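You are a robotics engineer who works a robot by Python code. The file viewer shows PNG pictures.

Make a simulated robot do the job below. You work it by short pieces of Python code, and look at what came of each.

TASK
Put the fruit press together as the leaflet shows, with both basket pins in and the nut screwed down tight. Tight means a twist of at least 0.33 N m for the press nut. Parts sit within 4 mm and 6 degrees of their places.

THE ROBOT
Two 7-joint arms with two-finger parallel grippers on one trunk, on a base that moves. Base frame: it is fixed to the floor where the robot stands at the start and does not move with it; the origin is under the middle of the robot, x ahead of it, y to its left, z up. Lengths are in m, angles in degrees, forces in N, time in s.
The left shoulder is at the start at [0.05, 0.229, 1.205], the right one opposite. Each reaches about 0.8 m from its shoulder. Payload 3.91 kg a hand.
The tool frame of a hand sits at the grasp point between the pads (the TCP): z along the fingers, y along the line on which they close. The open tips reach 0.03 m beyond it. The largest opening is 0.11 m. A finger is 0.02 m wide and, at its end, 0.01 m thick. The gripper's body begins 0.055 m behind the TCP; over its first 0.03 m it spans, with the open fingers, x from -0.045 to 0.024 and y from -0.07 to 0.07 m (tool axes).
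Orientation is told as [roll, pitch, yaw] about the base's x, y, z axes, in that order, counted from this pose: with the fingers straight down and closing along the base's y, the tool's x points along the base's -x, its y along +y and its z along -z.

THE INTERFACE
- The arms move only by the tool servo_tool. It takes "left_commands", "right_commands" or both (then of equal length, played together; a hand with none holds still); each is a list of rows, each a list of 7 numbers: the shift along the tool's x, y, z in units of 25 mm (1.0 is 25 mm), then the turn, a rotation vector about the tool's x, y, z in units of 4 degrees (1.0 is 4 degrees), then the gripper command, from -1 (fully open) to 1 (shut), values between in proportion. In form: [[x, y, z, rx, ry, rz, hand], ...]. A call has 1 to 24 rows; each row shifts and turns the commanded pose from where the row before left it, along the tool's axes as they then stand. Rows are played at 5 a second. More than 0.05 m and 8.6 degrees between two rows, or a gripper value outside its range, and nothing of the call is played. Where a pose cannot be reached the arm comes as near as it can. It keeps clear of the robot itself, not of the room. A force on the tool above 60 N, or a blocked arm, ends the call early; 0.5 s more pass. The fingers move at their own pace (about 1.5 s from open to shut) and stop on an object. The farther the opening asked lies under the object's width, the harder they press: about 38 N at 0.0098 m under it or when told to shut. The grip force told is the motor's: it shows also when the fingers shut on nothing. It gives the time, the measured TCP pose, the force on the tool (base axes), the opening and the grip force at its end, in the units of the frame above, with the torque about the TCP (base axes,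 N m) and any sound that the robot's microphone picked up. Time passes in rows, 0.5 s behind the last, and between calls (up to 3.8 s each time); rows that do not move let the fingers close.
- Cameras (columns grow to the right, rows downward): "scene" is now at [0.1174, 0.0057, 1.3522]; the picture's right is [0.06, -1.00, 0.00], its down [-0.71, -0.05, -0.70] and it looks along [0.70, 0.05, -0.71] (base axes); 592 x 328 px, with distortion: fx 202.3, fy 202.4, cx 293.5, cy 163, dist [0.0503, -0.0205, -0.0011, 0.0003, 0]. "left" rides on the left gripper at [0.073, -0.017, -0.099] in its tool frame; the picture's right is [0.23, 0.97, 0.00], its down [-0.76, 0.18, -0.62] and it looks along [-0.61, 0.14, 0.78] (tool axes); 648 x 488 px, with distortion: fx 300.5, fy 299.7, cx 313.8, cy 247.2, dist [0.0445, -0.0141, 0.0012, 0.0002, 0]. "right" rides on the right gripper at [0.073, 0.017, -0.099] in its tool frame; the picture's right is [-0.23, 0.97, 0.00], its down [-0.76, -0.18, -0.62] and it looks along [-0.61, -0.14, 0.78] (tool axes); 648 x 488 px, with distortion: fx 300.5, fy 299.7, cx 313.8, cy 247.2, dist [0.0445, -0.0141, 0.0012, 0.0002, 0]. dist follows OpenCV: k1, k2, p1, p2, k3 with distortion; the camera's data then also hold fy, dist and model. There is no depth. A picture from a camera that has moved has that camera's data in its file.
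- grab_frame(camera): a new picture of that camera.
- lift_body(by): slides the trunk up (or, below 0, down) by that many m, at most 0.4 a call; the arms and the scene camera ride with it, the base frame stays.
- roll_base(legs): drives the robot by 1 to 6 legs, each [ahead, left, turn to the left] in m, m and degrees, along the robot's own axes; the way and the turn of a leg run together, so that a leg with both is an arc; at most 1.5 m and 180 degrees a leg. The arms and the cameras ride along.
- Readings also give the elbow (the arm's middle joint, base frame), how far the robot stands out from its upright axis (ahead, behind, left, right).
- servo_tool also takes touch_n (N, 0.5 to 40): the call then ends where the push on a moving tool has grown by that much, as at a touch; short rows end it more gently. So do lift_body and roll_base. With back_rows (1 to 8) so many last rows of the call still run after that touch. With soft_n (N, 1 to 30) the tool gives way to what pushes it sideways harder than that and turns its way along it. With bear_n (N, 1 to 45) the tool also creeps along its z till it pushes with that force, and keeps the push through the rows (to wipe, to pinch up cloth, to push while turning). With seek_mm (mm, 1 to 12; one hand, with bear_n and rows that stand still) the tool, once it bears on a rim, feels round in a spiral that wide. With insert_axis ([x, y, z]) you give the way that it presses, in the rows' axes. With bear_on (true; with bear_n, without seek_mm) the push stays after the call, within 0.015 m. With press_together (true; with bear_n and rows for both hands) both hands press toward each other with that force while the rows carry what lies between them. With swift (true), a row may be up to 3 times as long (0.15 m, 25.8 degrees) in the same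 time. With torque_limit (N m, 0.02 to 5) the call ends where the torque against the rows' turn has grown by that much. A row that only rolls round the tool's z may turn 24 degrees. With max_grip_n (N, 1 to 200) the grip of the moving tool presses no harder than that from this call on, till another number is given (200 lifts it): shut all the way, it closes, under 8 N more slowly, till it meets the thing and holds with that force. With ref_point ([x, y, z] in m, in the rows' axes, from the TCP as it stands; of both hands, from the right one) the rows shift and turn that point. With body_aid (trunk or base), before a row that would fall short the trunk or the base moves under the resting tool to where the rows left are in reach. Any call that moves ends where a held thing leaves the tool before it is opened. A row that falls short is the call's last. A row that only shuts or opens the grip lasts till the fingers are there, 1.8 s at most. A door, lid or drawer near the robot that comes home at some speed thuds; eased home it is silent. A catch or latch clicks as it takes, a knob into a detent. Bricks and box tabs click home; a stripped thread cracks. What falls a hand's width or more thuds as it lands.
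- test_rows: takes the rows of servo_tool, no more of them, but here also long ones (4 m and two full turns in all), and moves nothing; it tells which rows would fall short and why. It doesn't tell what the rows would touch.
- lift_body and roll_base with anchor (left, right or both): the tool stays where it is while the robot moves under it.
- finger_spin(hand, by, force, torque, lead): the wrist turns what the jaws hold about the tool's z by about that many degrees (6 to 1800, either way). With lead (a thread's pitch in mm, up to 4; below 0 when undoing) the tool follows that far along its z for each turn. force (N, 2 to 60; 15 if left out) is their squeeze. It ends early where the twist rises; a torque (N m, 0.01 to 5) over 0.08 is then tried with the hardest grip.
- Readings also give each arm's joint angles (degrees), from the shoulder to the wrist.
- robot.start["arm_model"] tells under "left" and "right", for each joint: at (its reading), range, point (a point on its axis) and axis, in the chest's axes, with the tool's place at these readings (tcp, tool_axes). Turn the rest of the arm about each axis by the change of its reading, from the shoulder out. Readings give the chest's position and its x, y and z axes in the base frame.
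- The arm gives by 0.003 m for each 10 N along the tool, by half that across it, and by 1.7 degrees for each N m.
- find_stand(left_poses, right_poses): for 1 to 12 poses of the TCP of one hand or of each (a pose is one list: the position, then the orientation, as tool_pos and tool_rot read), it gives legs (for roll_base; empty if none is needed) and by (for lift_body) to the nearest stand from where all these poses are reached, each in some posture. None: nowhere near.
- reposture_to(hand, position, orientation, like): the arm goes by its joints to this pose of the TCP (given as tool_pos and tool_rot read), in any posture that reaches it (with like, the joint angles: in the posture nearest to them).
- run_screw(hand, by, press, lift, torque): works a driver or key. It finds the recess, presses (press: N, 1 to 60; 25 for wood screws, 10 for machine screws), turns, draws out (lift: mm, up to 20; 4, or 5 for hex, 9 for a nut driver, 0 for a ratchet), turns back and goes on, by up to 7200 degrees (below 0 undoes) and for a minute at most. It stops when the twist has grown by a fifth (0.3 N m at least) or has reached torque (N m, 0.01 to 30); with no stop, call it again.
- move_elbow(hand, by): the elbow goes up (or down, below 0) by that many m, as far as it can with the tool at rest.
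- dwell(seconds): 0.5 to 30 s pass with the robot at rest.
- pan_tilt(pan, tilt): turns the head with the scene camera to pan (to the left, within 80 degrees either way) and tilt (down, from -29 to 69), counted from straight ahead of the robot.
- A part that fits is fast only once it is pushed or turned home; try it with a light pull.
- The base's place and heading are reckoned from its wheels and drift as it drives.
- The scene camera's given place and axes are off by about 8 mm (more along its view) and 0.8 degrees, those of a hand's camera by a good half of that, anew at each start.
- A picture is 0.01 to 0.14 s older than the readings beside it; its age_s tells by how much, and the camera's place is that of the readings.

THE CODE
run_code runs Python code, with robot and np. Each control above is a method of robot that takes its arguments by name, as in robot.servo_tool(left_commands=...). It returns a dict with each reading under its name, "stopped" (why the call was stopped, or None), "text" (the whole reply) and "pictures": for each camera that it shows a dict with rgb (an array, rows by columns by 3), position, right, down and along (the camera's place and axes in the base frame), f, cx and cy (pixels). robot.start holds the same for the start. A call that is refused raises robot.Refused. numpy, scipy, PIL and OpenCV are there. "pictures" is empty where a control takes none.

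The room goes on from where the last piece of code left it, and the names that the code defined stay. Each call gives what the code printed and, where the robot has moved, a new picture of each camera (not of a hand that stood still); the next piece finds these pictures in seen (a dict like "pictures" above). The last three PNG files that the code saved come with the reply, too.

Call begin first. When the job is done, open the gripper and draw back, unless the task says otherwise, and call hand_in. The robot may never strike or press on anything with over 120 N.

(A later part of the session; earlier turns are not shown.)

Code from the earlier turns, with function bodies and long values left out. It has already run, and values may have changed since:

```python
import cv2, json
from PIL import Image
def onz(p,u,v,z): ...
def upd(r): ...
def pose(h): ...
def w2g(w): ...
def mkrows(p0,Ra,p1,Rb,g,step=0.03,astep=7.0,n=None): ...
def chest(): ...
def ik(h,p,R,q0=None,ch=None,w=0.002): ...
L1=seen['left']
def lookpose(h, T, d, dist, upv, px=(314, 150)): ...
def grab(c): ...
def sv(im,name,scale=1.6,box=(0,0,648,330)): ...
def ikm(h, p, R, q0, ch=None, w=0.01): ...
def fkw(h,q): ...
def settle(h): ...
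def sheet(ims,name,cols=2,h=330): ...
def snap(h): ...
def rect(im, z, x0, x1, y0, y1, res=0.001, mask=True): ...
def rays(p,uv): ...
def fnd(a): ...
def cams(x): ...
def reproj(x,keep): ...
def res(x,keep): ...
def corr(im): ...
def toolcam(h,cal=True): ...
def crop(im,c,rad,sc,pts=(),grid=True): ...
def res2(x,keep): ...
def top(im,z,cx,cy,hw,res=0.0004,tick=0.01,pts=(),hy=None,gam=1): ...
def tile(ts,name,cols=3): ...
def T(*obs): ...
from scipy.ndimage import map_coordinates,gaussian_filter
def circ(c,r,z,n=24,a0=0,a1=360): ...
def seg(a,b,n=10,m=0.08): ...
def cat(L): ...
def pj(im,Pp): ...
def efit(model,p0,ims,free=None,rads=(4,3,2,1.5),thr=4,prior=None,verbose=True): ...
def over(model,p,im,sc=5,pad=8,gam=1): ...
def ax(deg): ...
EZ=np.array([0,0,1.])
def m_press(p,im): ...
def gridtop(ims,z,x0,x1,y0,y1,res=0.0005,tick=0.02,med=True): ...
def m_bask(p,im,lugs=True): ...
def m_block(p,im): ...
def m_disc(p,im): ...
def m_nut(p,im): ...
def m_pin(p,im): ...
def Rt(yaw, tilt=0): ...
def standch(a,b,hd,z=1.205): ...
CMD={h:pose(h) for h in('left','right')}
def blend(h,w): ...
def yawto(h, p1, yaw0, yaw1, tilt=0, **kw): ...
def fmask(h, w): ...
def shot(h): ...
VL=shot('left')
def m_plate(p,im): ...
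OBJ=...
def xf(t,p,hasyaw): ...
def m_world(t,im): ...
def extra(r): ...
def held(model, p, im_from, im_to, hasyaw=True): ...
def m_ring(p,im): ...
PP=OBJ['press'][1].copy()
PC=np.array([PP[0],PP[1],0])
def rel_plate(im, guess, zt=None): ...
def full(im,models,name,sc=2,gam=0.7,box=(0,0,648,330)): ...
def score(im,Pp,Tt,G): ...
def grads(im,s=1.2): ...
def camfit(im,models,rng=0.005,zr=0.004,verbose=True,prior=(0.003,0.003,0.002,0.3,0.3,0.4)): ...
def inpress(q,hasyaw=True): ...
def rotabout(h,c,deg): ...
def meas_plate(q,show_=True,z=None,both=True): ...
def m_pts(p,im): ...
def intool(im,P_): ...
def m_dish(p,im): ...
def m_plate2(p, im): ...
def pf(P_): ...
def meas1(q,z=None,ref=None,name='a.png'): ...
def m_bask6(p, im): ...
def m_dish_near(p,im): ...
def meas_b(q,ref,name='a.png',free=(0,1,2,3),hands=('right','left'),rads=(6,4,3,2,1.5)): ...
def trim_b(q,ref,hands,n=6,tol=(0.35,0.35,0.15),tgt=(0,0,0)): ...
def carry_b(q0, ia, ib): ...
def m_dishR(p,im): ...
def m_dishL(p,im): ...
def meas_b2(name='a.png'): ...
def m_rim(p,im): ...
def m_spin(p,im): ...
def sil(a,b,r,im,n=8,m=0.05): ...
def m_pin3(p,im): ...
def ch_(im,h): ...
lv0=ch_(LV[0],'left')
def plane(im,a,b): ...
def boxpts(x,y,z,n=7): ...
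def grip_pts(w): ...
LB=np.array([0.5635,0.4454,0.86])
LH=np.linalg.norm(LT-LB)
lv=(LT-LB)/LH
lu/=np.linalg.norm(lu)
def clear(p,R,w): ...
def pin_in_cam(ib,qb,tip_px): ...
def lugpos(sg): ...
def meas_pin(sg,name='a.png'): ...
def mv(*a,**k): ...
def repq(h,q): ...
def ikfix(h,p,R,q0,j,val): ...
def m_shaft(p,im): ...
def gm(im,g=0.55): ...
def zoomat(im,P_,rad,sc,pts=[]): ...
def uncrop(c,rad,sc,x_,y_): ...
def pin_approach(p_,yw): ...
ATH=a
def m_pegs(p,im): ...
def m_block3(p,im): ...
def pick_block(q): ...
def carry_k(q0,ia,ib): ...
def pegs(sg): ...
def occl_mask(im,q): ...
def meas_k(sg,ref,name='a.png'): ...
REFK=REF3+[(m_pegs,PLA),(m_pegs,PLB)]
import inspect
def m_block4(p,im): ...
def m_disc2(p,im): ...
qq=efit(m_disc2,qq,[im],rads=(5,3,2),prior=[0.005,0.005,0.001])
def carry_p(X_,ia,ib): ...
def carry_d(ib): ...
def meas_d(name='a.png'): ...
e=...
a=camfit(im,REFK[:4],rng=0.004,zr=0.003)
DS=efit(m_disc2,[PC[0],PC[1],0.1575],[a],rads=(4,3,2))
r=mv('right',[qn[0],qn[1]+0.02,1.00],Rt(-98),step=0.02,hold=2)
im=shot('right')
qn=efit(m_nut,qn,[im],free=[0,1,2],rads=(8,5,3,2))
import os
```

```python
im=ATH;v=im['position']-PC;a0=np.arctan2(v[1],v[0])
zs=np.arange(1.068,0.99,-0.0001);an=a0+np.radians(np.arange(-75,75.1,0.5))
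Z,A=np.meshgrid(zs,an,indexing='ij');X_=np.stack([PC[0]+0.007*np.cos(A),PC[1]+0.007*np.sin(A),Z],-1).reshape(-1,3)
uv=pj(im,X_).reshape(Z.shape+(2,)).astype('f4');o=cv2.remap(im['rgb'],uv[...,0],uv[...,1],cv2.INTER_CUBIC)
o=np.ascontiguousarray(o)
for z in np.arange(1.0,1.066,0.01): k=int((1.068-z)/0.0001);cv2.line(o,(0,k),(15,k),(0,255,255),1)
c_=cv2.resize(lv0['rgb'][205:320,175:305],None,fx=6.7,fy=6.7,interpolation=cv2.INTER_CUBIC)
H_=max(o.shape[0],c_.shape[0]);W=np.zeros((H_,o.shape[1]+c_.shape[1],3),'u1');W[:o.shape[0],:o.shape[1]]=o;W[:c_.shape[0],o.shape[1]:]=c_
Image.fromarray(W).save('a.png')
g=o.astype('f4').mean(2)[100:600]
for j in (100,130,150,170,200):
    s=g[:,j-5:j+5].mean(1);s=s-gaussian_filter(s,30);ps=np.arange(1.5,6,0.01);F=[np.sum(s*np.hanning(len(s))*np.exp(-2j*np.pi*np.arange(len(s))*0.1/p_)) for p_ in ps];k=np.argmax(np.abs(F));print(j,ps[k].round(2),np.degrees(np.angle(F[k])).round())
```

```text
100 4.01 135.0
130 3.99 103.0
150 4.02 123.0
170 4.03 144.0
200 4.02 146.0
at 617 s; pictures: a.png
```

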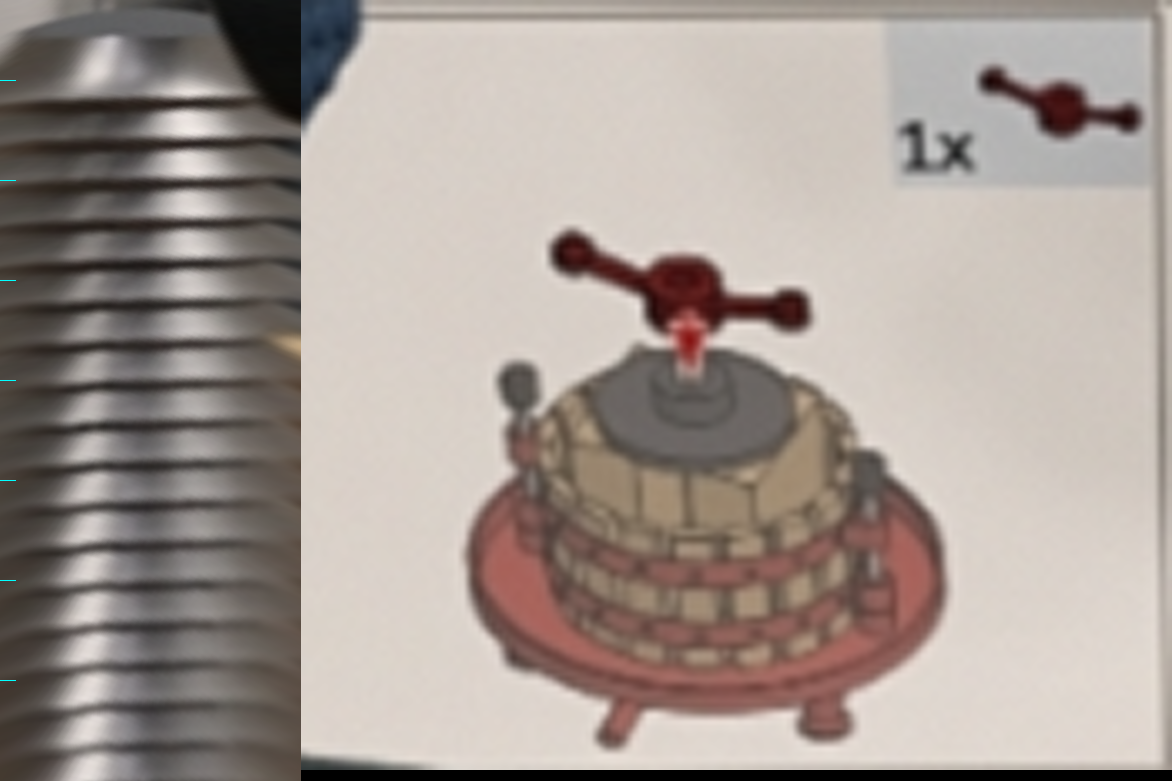

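```python
im=shot('right')
for uv in [(620/2,212/2),(700/2,197/2),(470/2,320/2)]:
    for z in (0.8625,0.88): print(uv,z,onz(im,[uv],z)-np.r_[qn[:2],0])
r=mv('right',[qn[0],qn[1],0.97],Rt(-8),g=w2g(0.054),step=0.015,hold=3)
def m_nut2(p,im):
    cx,cy,yaw,dz=p[:4];return m_nut([cx,cy,yaw,0.0187,0.0082,0.8869+dz,0.0569,0.0048,0.8945+dz],im)
im=shot('right');qq=efit(m_nut2,[qn[0],qn[1],qn[2],0],[im],rads=(6,4,3,2),prior=[0.005,0.005,3,0.001]);e=intool(im,[qq[0],qq[1],0.8869+qq[3]]);print(e)
full(im,[(m_nut2,qq)],'a.png')
```

```text
Traceback (most recent call last):
  File "code138", line 3, in <module>
    for z in (0.8625,0.88): print(uv,z,onz(im,[uv],z)-np.r_[qn[:2],0])
                                       ~~~^^^^^^^^^^^
TypeError: onz() missing 1 required positional argument: 'z'
at 617 s; pictures: none, as the robot has not moved
```

```python
im=shot('right')
for uv in [(620/2,212/2),(700/2,197/2),(470/2,320/2)]:
    for z in (0.8625,0.88): print(uv,z,onz(im,uv[0],uv[1],z)-np.r_[qn[:2],0])
r=mv('right',[qn[0],qn[1],0.97],Rt(-8),g=w2g(0.054),step=0.015,hold=3)
def m_nut2(p,im):
    cx,cy,yaw,dz=p[:4];return m_nut([cx,cy,yaw,0.0187,0.0082,0.8869+dz,0.0569,0.0048,0.8945+dz],im)
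im=shot('right');qq=efit(m_nut2,[qn[0],qn[1],qn[2],0],[im],rads=(6,4,3,2),prior=[0.005,0.005,3,0.001]);e=intool(im,[qq[0],qq[1],0.8869+qq[3]]);print(e)
full(im,[(m_nut2,qq)],'a.png')
```

```text
(310.0, 106.0) 0.8625 [0.0047 0.0375 0.8625]
(310.0, 106.0) 0.88 [0.0064 0.0414 0.88  ]
(350.0, 98.5) 0.8625 [0.0334 0.0315 0.8625]
(350.0, 98.5) 0.88 [0.0329 0.0358 0.88  ]
(235.0, 160.0) 0.8625 [-0.0678  0.022   0.8625]
(235.0, 160.0) 0.88 [-0.0608  0.027   0.88  ]
t 620.2 stopped: None
  right [0.4961, -0.0226, 0.9682] [-0.2, 0.3, -8.3] F [0.0, 0.3, -0.6] T [0.03, -0.01, 0.01] w 0.0538 g 0.0 J [83.2, 89.3, -94.9, 134.7, -98.1, 82.0, -111.3]
fit [ 0.4962 -0.0223 -7.9165 -0.    ] n 62 med 0.27
[-0.0008  0.0003  0.0813]
at 620 s; pictures: scene, right, a.png
```

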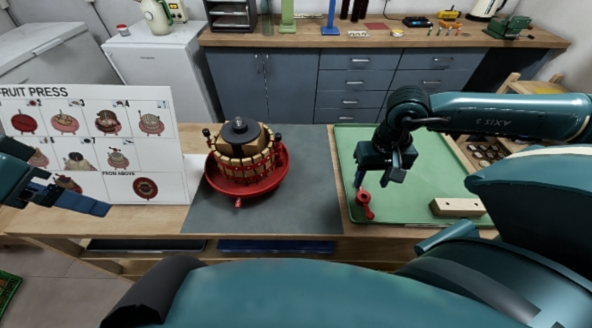

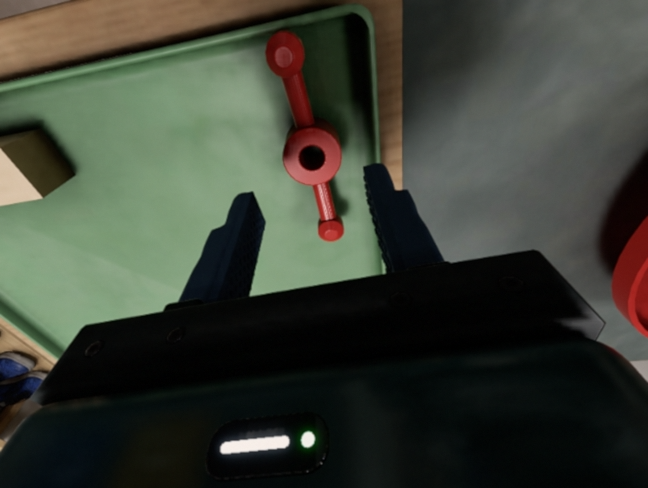

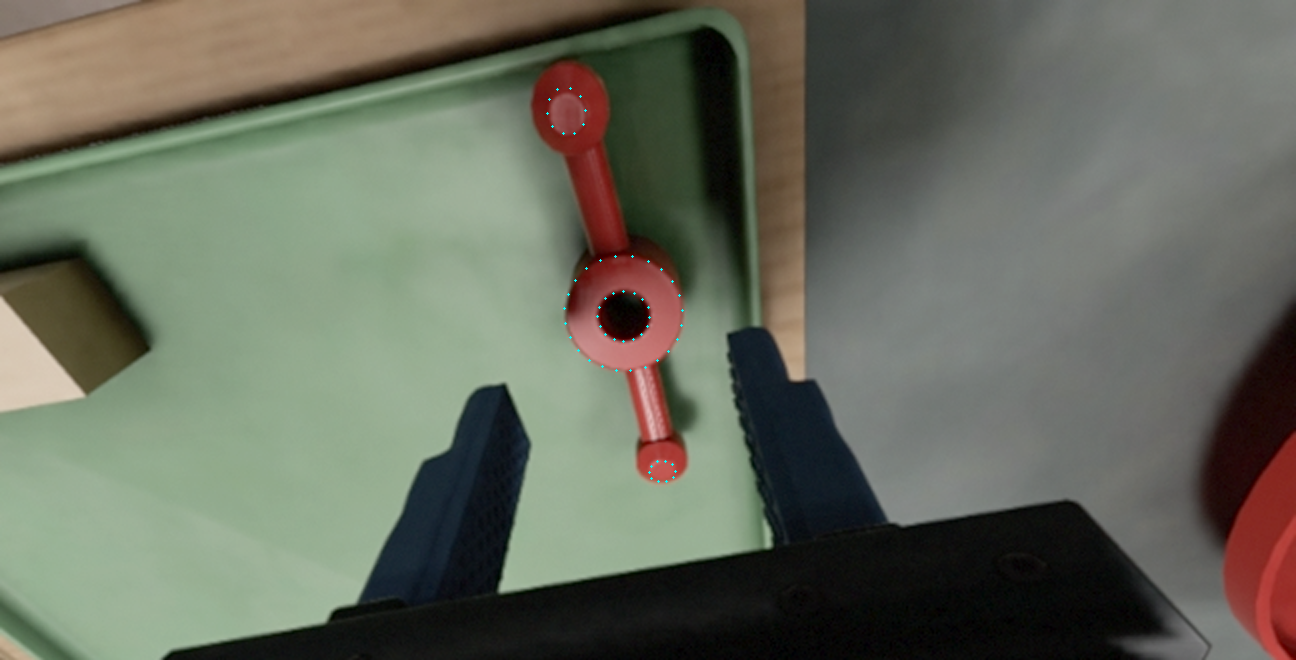

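```python
r=mv('right',d=im['tR']@[e[0],e[1],e[2]-0.042],g=w2g(0.046),step=0.008,hold=3)
for tz in (0.026,0.012):
    im=shot('right');qq=efit(m_nut2,qq,[im],rads=(4,3,2),prior=[0.005,0.005,3,0.001]);e=intool(im,[qq[0],qq[1],0.8869+qq[3]]);print(e)
    assert np.abs(e[:2]).max()<0.003
    r=mv('right',d=im['tR']@[e[0]*0.7,e[1]*0.7,e[2]-tz],step=0.003,touch_n=3,hold=2)
    if r['stopped']:break
im=shot('right');qq=efit(m_nut2,qq,[im],rads=(4,3,2),prior=[0.005,0.005,3,0.001]);e=intool(im,[qq[0],qq[1],0.8869+qq[3]]);print(e)
full(im,[(m_nut2,qq)],'a.png',3,box=(150,0,520,330))
```

```text
t 621.9 stopped: None
  right [0.4953, -0.0212, 0.9307] [-0.1, 0.4, -7.8] F [0.3, 0.0, -0.1] T [0.01, -0.01, -0.01] w 0.0454 g 0.1 J [78.1, 87.3, -98.3, 132.7, -104.1, 75.9, -110.6]
fit [ 0.4957 -0.0213 -7.9286  0.0002] n 54 med 0.21
[-0.001  -0.0006  0.0432]
t 623.7 stopped: None
  right [0.4965, -0.0227, 0.9126] [-0.1, 0.4, -7.8] F [-0.2, 0.1, 1.0] T [0.0, -0.03, 0.03] w 0.0454 g 0.0 J [75.7, 86.4, -99.8, 131.2, -106.8, 72.9, -110.3]
fit [ 0.496  -0.0212 -7.6864  0.0008] n 43 med 0.19
[-0.0004  0.001   0.0242]
t 625.3 stopped: None
  right [0.4976, -0.0213, 0.9013] [-0.1, 0.3, -7.8] F [-0.5, 0.2, 0.1] T [0.0, 0.02, -0.01] w 0.0454 g 0.0 J [74.3, 85.2, -100.5, 130.1, -108.3, 71.4, -109.7]
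fit [ 0.4961 -0.0221 -7.7342  0.0008] n 40 med 0.22
[ 0.0007 -0.0007  0.0136]
at 625 s; pictures: scene, right, a.png
```

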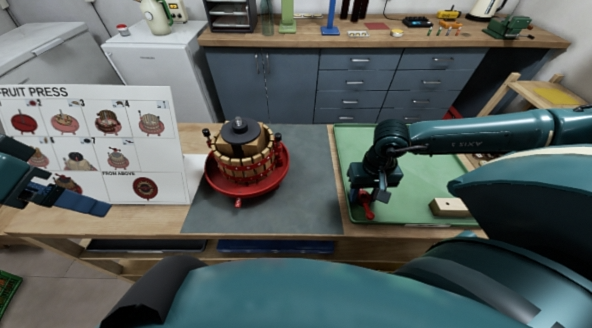

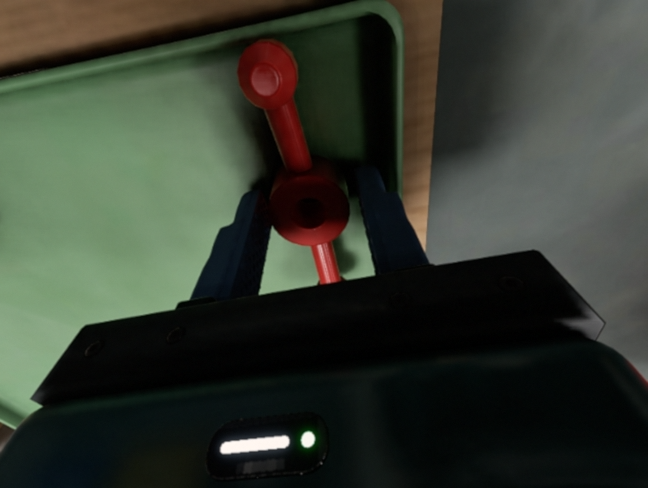

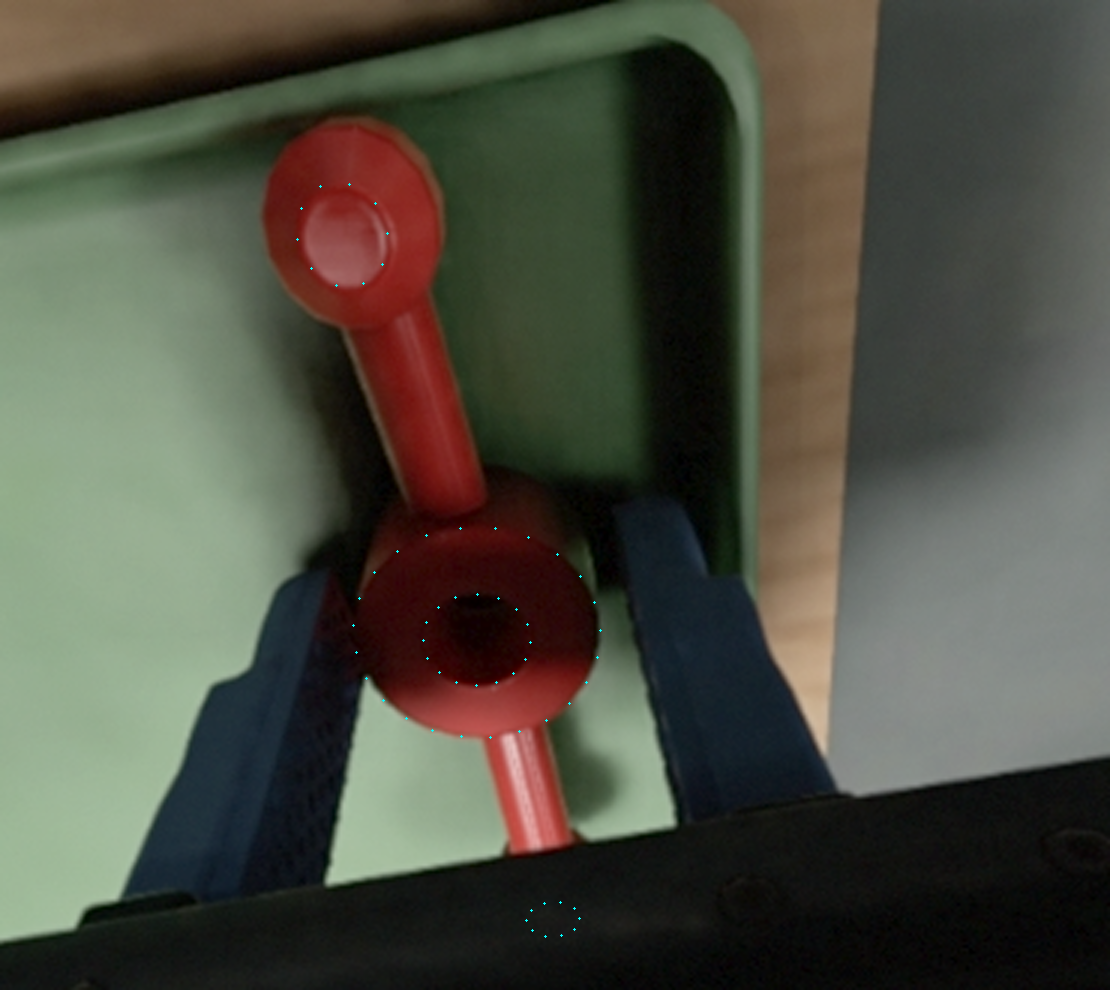

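```python
r=mv('right',d=im['tR']@[e[0]*0.5,e[1]*0.5,0.0005],step=0.002,hold=2,quiet=True)
r=mv('right',g=w2g(0.022),max_grip_n=35,hold=6)
i0=shot('right');n0=efit(m_nut2,qq,[i0],rads=(4,3,2),prior=[0.005,0.005,3,0.001]);print('gripped',intool(i0,[n0[0],n0[1],0.8869+n0[3]]))
def carry_n(ib):
    t=carry_p([n0[0],n0[1],0.8869+n0[3]],i0,ib);b=carry_p([n0[0],n0[1],0.8625+n0[3]],i0,ib);h_=carry_p(np.r_[n0[:2],0.8869+n0[3]]+0.05*ax(n0[2])[0],i0,ib)-t
    return np.r_[t[:2],np.degrees(np.arctan2(h_[1],h_[0])),t[2]-0.8869],b
r=mv('right',d=[0,0,0.03],step=0.005,hold=2)
i1=shot('right');tile([full(i0,[(m_nut2,n0)],None,3,box=(200,20,440,290)),full(i1,[(m_nut2,carry_n(i1)[0])],None,3,box=(200,20,440,290))],'a.png',2)
```

```text
t 627.8 stopped: None
  right [0.4969, -0.0216, 0.9018] [-0.2, 0.2, -8.3] F [-0.1, -0.5, 0.1] T [0.04, 0.01, 0.0] w 0.0375 g 38.5 J [74.1, 85.4, -100.6, 130.3, -108.5, 71.2, -109.2]
fit [ 0.4961 -0.0213 -6.8391  0.0011] n 32 med 0.15
gripped [-0.      0.0004  0.013 ]
t 629.7 stopped: None
  right [0.4958, -0.0225, 0.9299] [-0.2, 0.2, -8.3] F [-0.2, 0.1, -3.1] T [0.01, 0.0, 0.0] w 0.0375 g 37.4 J [76.8, 87.5, -97.1, 132.4, -104.2, 75.7, -110.5]
at 630 s; pictures: scene, right, a.png
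```

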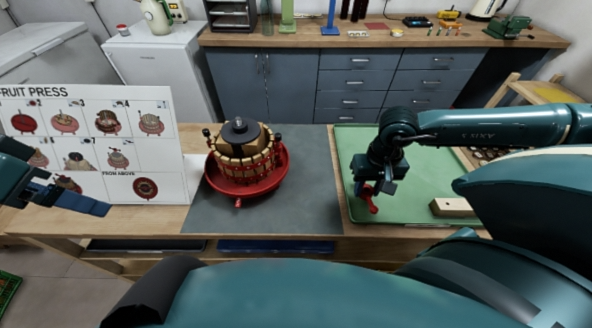

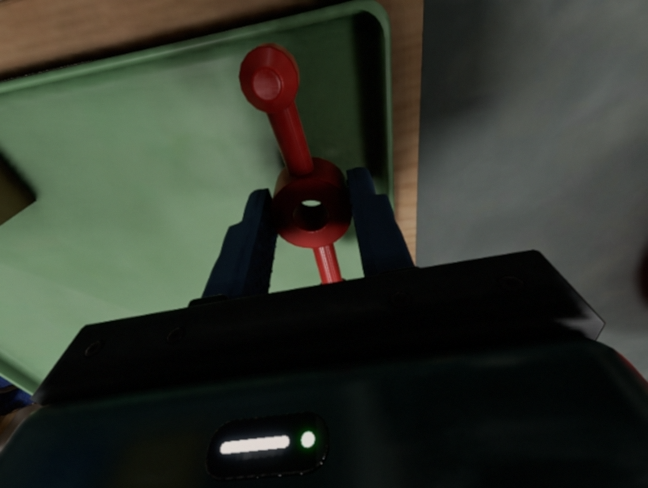

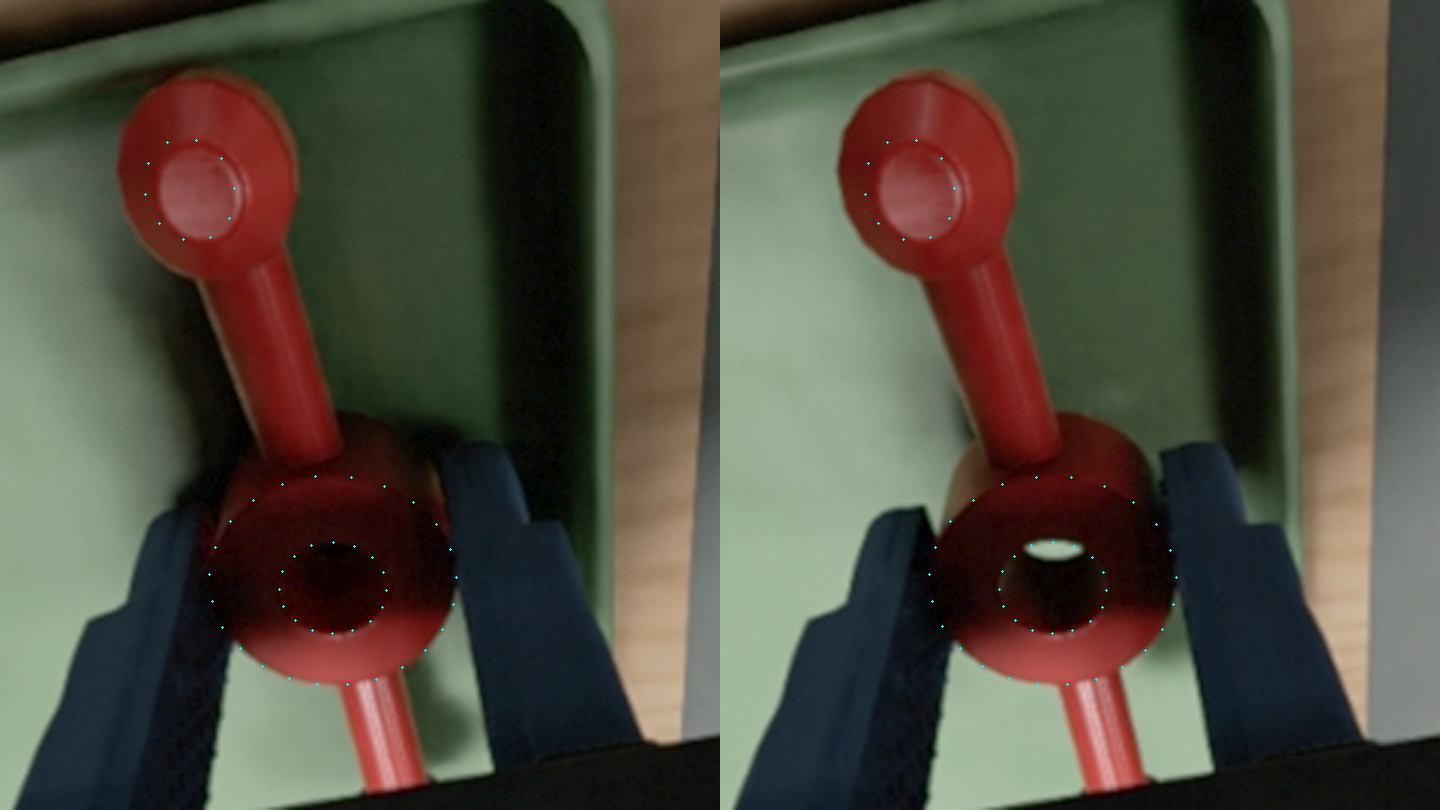

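```python
r=mv('right',[0.50,-0.01,0.98],Rt(-8),step=0.012)
r=mv('right',[0.56,0.06,1.09],Rt(-8),step=0.018)
assert r['right_joint angles'][0]>60
r=mv('right',[0.62,0.17,1.15],Rt(0),step=0.018)
r=mv('right',[PC[0],PC[1],1.15],Rt(20),step=0.015)
r=mv('right',[PC[0],PC[1],1.122],Rt(20),step=0.005,hold=2,touch_n=4)
REFN=REFK[:4]+[(m_disc2,np.r_[DS[:2],0.1585])]
def nut_mask(im,n):
    m=im['mask'].copy();c=np.r_[n[:2],0];ex,ey=ax(n[2]);zt=0.8869+n[3]
    def fill(P_): cv2.fillConvexPoly(m,cv2.convexHull(np.round(pj(im,P_)).astype(np.int32)),0)
    fill(np.vstack([circ(c,0.0205,zt+0.001,20)[0],circ(c,0.0205,zt-0.025,20)[0]]))
    for s in(-1,1):
        fill(np.vstack([circ(c+s*0.057*ex,0.011,zt+z_,12)[0] for z_ in(0.008,-0.012)]+[circ(c+s*0.018*ex,0.007,zt+z_,12)[0] for z_ in(-0.002,-0.016)]))
    o=dict(im);o['mask']=m;return o
def meas_n(name='a.png'):
    im=shot('right');im=nut_mask(im,carry_n(im)[0])
    a=camfit(im,REFN,rng=0.004,zr=0.003,verbose=False);n,b=carry_n(a);e=b-np.r_[PC[:2],1.064]
    print('nut bottom - spindle top',(e*1e3).round(1),'hub top',((np.r_[n[:2]-PC[:2]])*1e3).round(1),'corr',(a['dt'][:3]*1e3).round(1),a['dt'][3:].round(2))
    if name: full(a,REFN+[(m_nut2,n)],name,3,box=(130,0,500,310))
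    return e,a
e,a=meas_n()
```

```text
t 631.1 stopped: None
  right [0.4977, -0.0093, 0.9815] [-0.1, -0.1, -7.9] F [-0.6, -1.0, -2.6] T [-0.01, 0.01, 0.01] w 0.0375 g 38.2 J [81.7, 87.2, -90.6, 135.3, -96.8, 84.1, -109.3]
   !! off by [-0.0011 -0.005  -0.0014]
t 633.3 stopped: None
  right [0.5589, 0.055, 1.0886] [0.6, -0.1, -8.0] F [0.0, 0.1, -2.5] T [0.03, 0.01, -0.01] w 0.0375 g 37.8 J [93.3, 67.7, -80.9, 121.6, -82.5, 99.3, -103.1]
t 635.4 stopped: None
  right [0.6198, 0.1694, 1.1497] [0.2, -0.2, -0.1] F [0.0, 0.0, -2.2] T [-0.01, -0.01, -0.01] w 0.0375 g 38.4 J [103.0, 41.7, -83.2, 97.7, -78.3, 103.6, -107.5]
t 637.4 stopped: None
  right [0.6578, 0.279, 1.1491] [0.0, 0.0, 19.9] F [0.1, 1.2, -2.3] T [0.01, 0.0, -0.01] w 0.0375 g 38.2 J [101.8, 19.8, -83.6, 73.6, -82.1, 103.1, -130.2]
t 639.2 stopped: None
  right [0.6608, 0.2777, 1.1208] [0.0, 0.0, 19.9] F [-0.4, 0.0, -2.8] T [-0.03, 0.0, -0.01] w 0.0375 g 38.0 J [99.1, 20.9, -84.6, 75.4, -83.8, 100.5, -129.9]
nut bottom - spindle top [ 1.7  0.4 20.3] hub top [1.5 0.4] corr [-0.1  0.8  0.4] [-0.15 -0.17 -0.15]
at 639 s; pictures: scene, right, a.png
```

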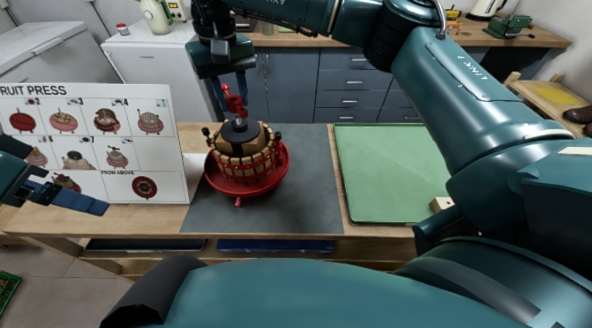

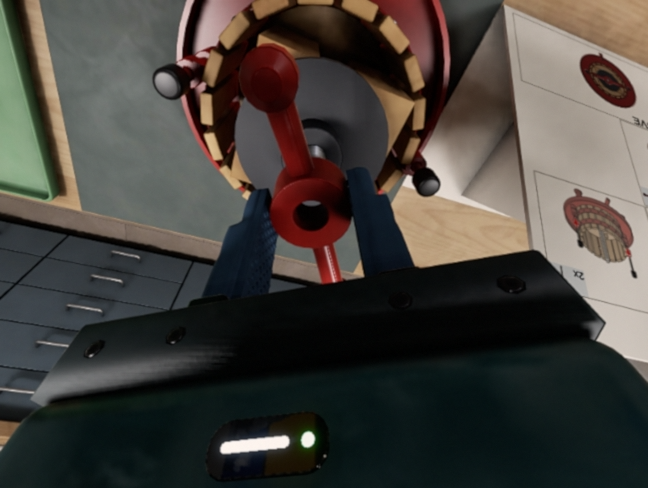

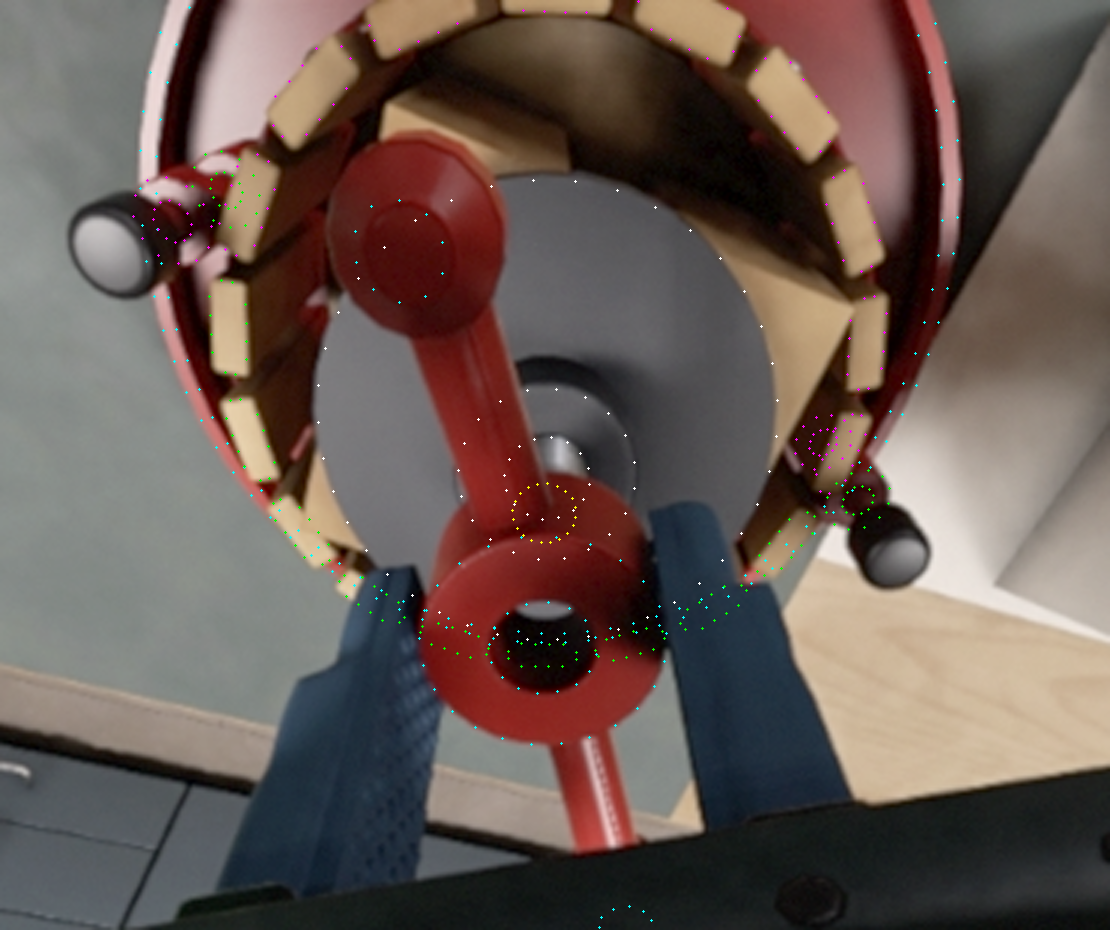

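```python
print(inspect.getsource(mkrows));print(LB,lu,lv,LH);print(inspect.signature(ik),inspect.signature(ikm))
for p_,yw_,tl in [((0.50,0.38,1.08),-33,40),((0.51,0.36,1.08),-30,45),((0.50,0.33,1.08),-20,40),((0.52,0.35,1.09),-28,35)]:
    R_=Rt(yw_,tl);cam=np.array(p_)+R_@[0.073,-0.017,-0.099];v=R_.T@(np.r_[PC[:2],1.055]-cam)
    tc=toolcam('left');u=np.array([v@tc['right'],v@tc['down'],v@tc['along']]);
    rows=mkrows(*CMD['left'],np.array(p_),R_,-1,0.05,8)
    print(p_,'cam',cam.round(3),'dist',np.linalg.norm(v).round(3),'uv',(u[:2]/u[2]*300+[314,247]).round(),clear(np.array(p_),R_,0.11));print('  ',robot.test_rows(left_commands=rows)['text'][:300])
```

```text
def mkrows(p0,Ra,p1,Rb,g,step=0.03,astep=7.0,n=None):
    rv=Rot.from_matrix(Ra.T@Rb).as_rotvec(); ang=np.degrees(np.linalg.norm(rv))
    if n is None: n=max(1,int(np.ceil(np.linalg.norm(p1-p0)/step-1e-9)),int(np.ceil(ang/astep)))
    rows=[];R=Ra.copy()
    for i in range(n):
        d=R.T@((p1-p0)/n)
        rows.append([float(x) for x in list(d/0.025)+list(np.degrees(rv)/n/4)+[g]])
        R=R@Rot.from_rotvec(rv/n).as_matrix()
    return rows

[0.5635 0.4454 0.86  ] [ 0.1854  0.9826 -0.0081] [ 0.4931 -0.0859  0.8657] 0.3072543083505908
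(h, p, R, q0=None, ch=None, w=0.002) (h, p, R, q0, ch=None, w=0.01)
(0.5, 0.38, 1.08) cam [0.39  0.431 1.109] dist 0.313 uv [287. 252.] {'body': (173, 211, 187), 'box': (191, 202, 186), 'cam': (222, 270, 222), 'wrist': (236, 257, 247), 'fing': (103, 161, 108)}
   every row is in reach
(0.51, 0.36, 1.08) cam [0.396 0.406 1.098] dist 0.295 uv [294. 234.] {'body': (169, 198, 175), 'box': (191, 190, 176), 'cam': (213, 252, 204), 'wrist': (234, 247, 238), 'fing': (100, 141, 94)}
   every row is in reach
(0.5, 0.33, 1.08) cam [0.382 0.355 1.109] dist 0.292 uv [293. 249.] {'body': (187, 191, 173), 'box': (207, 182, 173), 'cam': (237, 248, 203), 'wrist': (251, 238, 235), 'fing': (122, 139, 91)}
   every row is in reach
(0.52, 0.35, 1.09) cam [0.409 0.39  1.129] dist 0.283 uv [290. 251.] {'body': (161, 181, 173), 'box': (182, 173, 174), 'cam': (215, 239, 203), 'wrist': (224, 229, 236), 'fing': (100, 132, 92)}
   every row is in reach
at 639 s; pictures: scene
```

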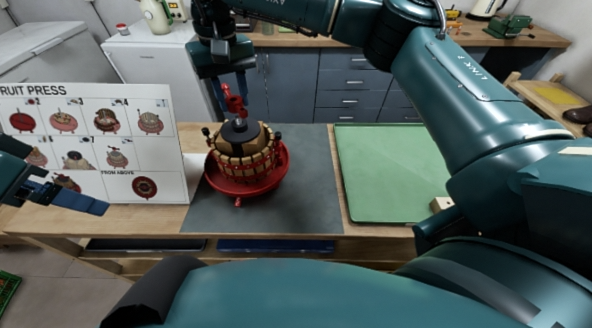

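```python
p_=np.array([0.525,0.338,1.07]);R_=Rt(-24,58)
print(clear(p_,R_,0.11));t=robot.test_rows(left_commands=mkrows(*CMD['left'],p_,R_,-1,0.05,8))['text'];print(t[:400])
if 'every row' in t:
    r=mv('left',[0.47,0.42,1.11],Rt(-24,45),step=0.02)
    r=mv('left',p_,R_,step=0.012,hold=2)
    il=shot('left')
    o=full(il,[(m_spin,PP),(m_disc2,np.r_[DS[:2],0.1585])],None,4,box=(200,60,440,290));Image.fromarray(o[::-1,::-1]).save('a.png')
```

```text
{'body': (164, 181, 148), 'box': (189, 177, 157), 'cam': (195, 229, 172), 'wrist': (228, 237, 209), 'fing': (94, 118, 71)}
every row is in reach
t 640.9 stopped: None
  left [0.4687, 0.4197, 1.1122] [0.1, -45.1, -24.5] F [0.0, -0.5, 0.1] T [-0.01, 0.02, 0.0] w 0.11 g 0.0 J [86.6, 56.1, -75.6, 143.2, -116.5, 68.9, -127.3]
t 643.3 stopped: None
  left [0.5234, 0.3374, 1.0685] [0.4, -57.9, -24.5] F [-0.7, 0.7, 0.8] T [0.01, -0.01, -0.01] w 0.11 g 0.0 J [75.3, 37.4, -84.6, 135.7, -152.4, 67.4, -113.2]
at 643 s; pictures: scene, left, a.png
```

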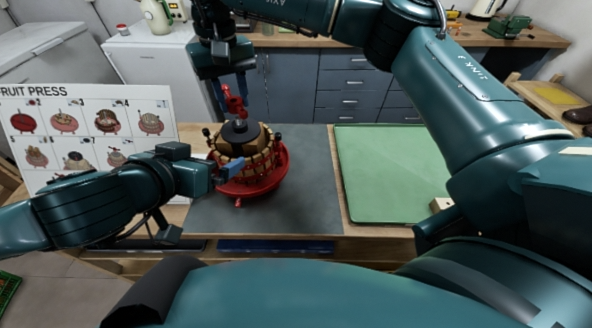

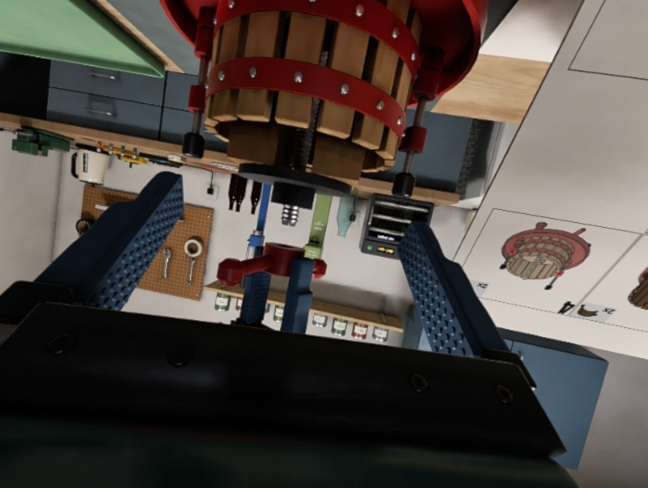

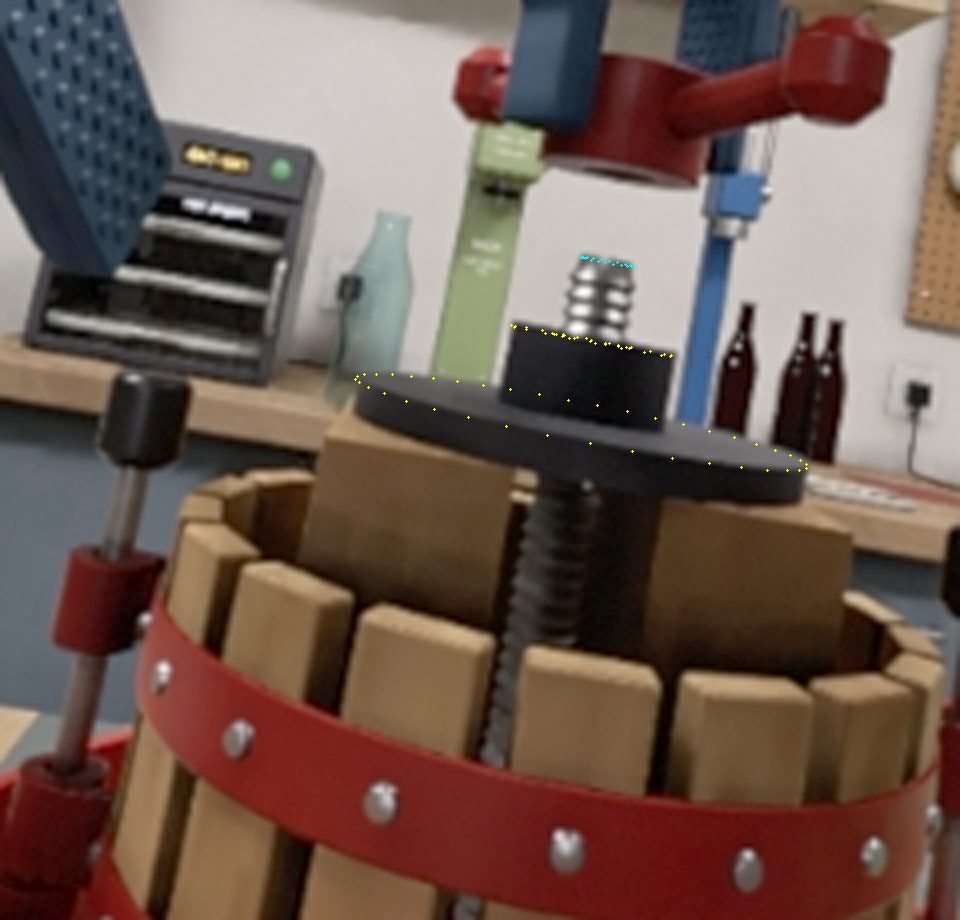

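```python
def side(il=None,z0=1.015,z1=1.115,hw=0.075,res=0.00015):
    il=il or shot('left');v=np.r_[PC[:2],0]-il['position'];v[2]=0;v/=np.linalg.norm(v);u=np.array([v[1],-v[0],0])
    Z,U=np.meshgrid(np.arange(z1,z0,-res),np.arange(-hw,hw,res),indexing='ij');X_=np.r_[PC[:2],0]+U[...,None]*u+Z[...,None]*EZ
    uv=pj(il,X_.reshape(-1,3)).reshape(Z.shape+(2,)).astype('f4');o=cv2.remap(il['rgb'],uv[...,0],uv[...,1],cv2.INTER_CUBIC)
    o=np.ascontiguousarray((255*(o/255.)**0.65).astype('u1'))
    for z in np.arange(np.ceil(z0*200)/200,z1,0.005):
        k=int(round((z1-z)/res));L_=24 if round(z*1000)%10==0 else 12
        for x_ in(0,int((hw-0.028)/res),int((hw+0.024)/res)): cv2.line(o,(x_,k),(x_+L_,k),(0,255,255),1)
        if L_==24: cv2.putText(o,'%d'%round((z-1)*1000),(28,k+5),0,0.5,(0,255,255),1)
    k=int(hw/res);o[::8,k]=(255,255,0)
    return o
r=mv('right',d=[-e[0]*0.7,-e[1]*0.7,-(e[2]-0.003)],step=0.003,hold=2,touch_n=3)
e,a=meas_n(None)
for it in range(4):
    if np.hypot(*e[:2])<0.0006: break
    r=mv('right',d=[-e[0]*0.6,-e[1]*0.6,0],step=0.002,hold=2,quiet=True)
    e,a=meas_n(None)
Image.fromarray(side()).save('a.png')
```

```text
t 645.1 stopped: None
  right [0.659, 0.2775, 1.1044] [-0.1, 0.0, 19.8] F [0.1, -0.1, -2.2] T [-0.01, -0.02, -0.01] w 0.0375 g 38.3 J [97.7, 21.6, -85.9, 77.2, -84.5, 98.5, -129.2]
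nut bottom - spindle top [ 0.1 -0.1  3.8] hub top [-0.1 -0.2] corr [-0.6  0.7  0.4] [-0.11 -0.08 -0.02]
at 645 s; pictures: scene, right, a.png
```

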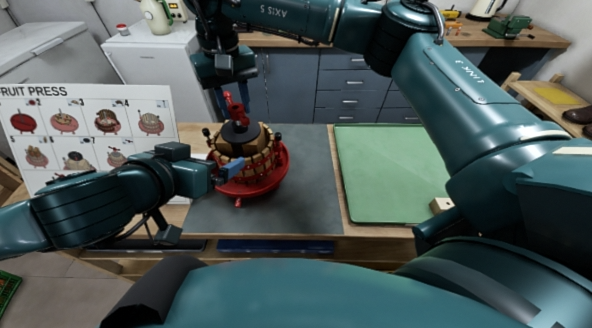

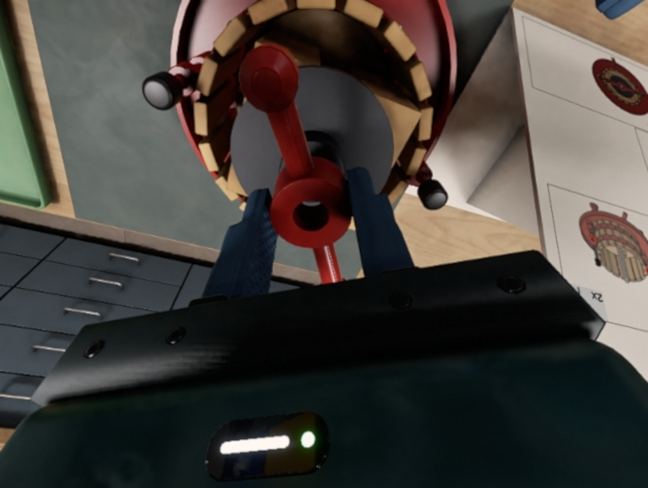

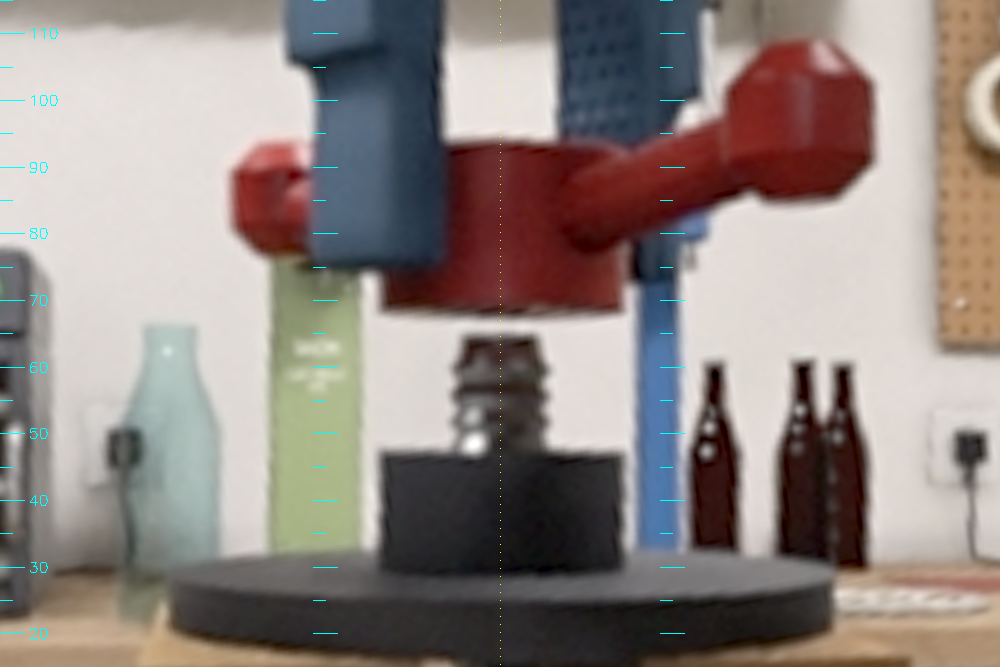

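```python
r=mv('right',d=[0,0,-0.014],step=0.0008,hold=2,touch_n=3)
e,a=meas_n(None)
Image.fromarray(side()).save('a.png')
```

```text
>> ["stopped in row 7 (right hand): the force on the tool changed by as much as was asked; the commanded pose now lies on the row's line, as far along as the tool got"]
t 647.1 stopped: stopped in row 7 (right hand): the force on the tool changed by as much as was asked; the commanded pose now lies on the row's line, as far along as the tool got
  right [0.6579, 0.2771, 1.1013] [0.0, 0.2, 19.9] F [-4.1, 0.9, -2.6] T [0.04, 0.08, 0.03] w 0.0375 g 37.8 J [97.4, 21.6, -86.0, 77.1, -84.6, 98.2, -129.4]
nut bottom - spindle top [-0.6  0.7  0.5] hub top [-0.8  0.6] corr [-1.1  1.2  0.5] [-0.11 -0.24 -0.04]
at 647 s; pictures: scene, right, a.png
```

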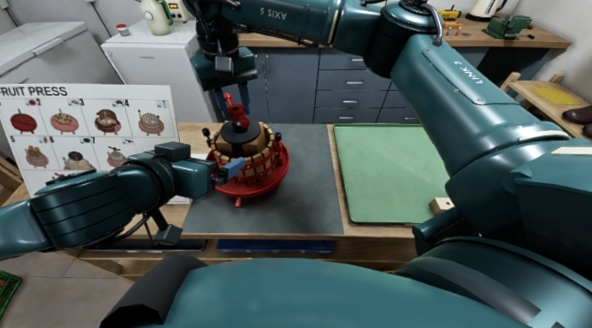

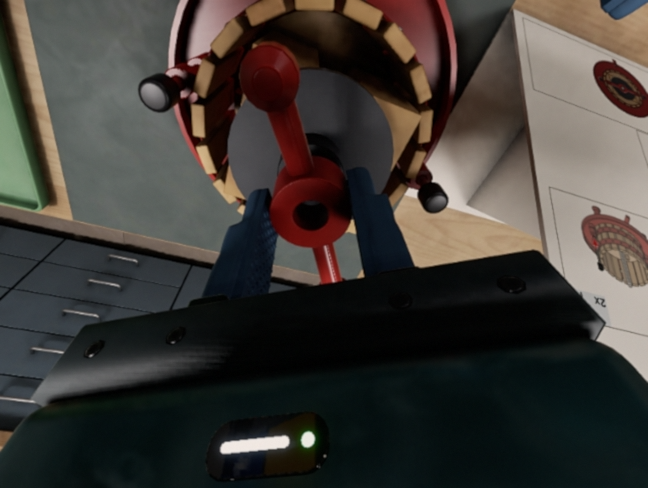

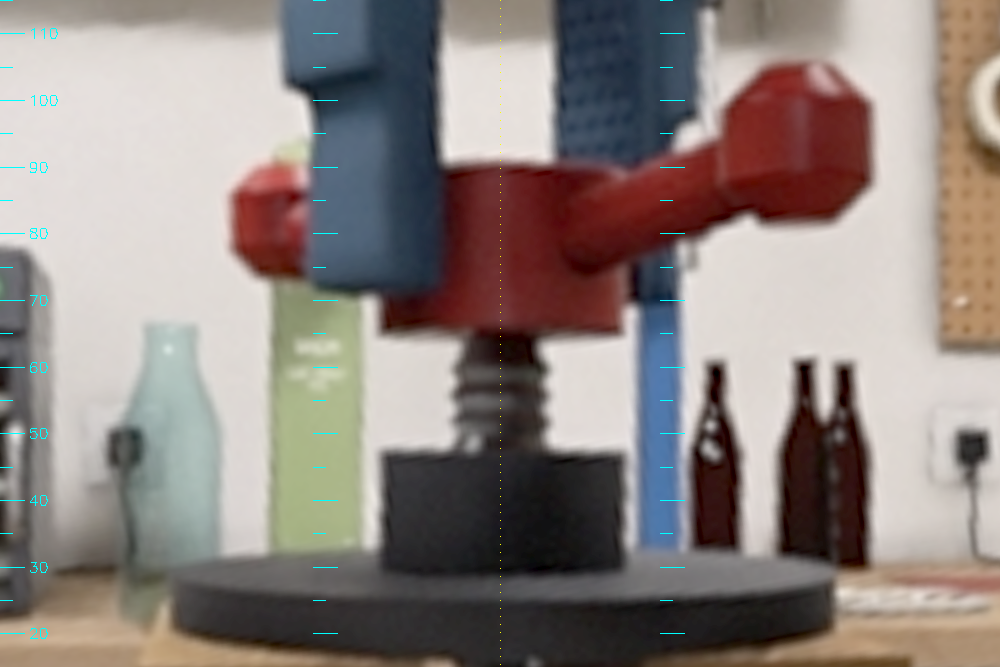

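```python
def ft(s=0.8):
    r=upd(robot.dwell(seconds=s));return np.array(r['right_force']),np.array(r['right_wrist_torque'])
F,T=ft();print(F,T,pose('right')[0],CMD['right'][0])
for it in range(4):
    if np.hypot(*F[:2])<1.2:break
    d_=np.clip(F[:2]*0.00015,-0.0007,0.0007)
    r=mv('right',d=[d_[0],d_[1],0],step=0.002,hold=4,quiet=True,w=0);F=np.array(r['right_force']);print(F,r['right_wrist_torque'],pose('right')[0],CMD['right'][0])
for it in range(6):
    if F[2]>1.5 or np.hypot(*F[:2])>5:break
    r=mv('right',d=[0,0,-0.0008],step=0.002,hold=4,quiet=True,w=0);F=np.array(r['right_force']);print('down',F,r['right_wrist_torque'],pose('right')[0],CMD['right'][0])
e,a=meas_n(None)
Image.fromarray(side()).save('a.png')
```

```text
[-2.8  0.9 -1.7] [0.02 0.06 0.02] [0.6579 0.2771 1.1013] [0.6579 0.2771 1.1013]
[-1.  -0.4 -2.8] [-0.02, 0.0, -0.02] [0.6578 0.2771 1.1014] [0.6575 0.2772 1.1013]
down [-3.1  0.3 -2.9] [-0.06, -0.05, 0.0] [0.6582 0.2775 1.0995] [0.6575 0.2772 1.1005]
down [-3.2 -0.1 -0.8] [-0.04, 0.04, -0.01] [0.6582 0.2775 1.0995] [0.6575 0.2772 1.0997]
down [0.  0.4 3.1] [-0.01, 0.05, 0.01] [0.6582 0.2775 1.0995] [0.6575 0.2772 1.0989]
nut bottom - spindle top [-1.   0.8 -0.6] hub top [-1.2  0.8] corr [-1.   0.6  0.2] [-0.2  -0.25  0.01]
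at 652 s; pictures: scene, a.png
```

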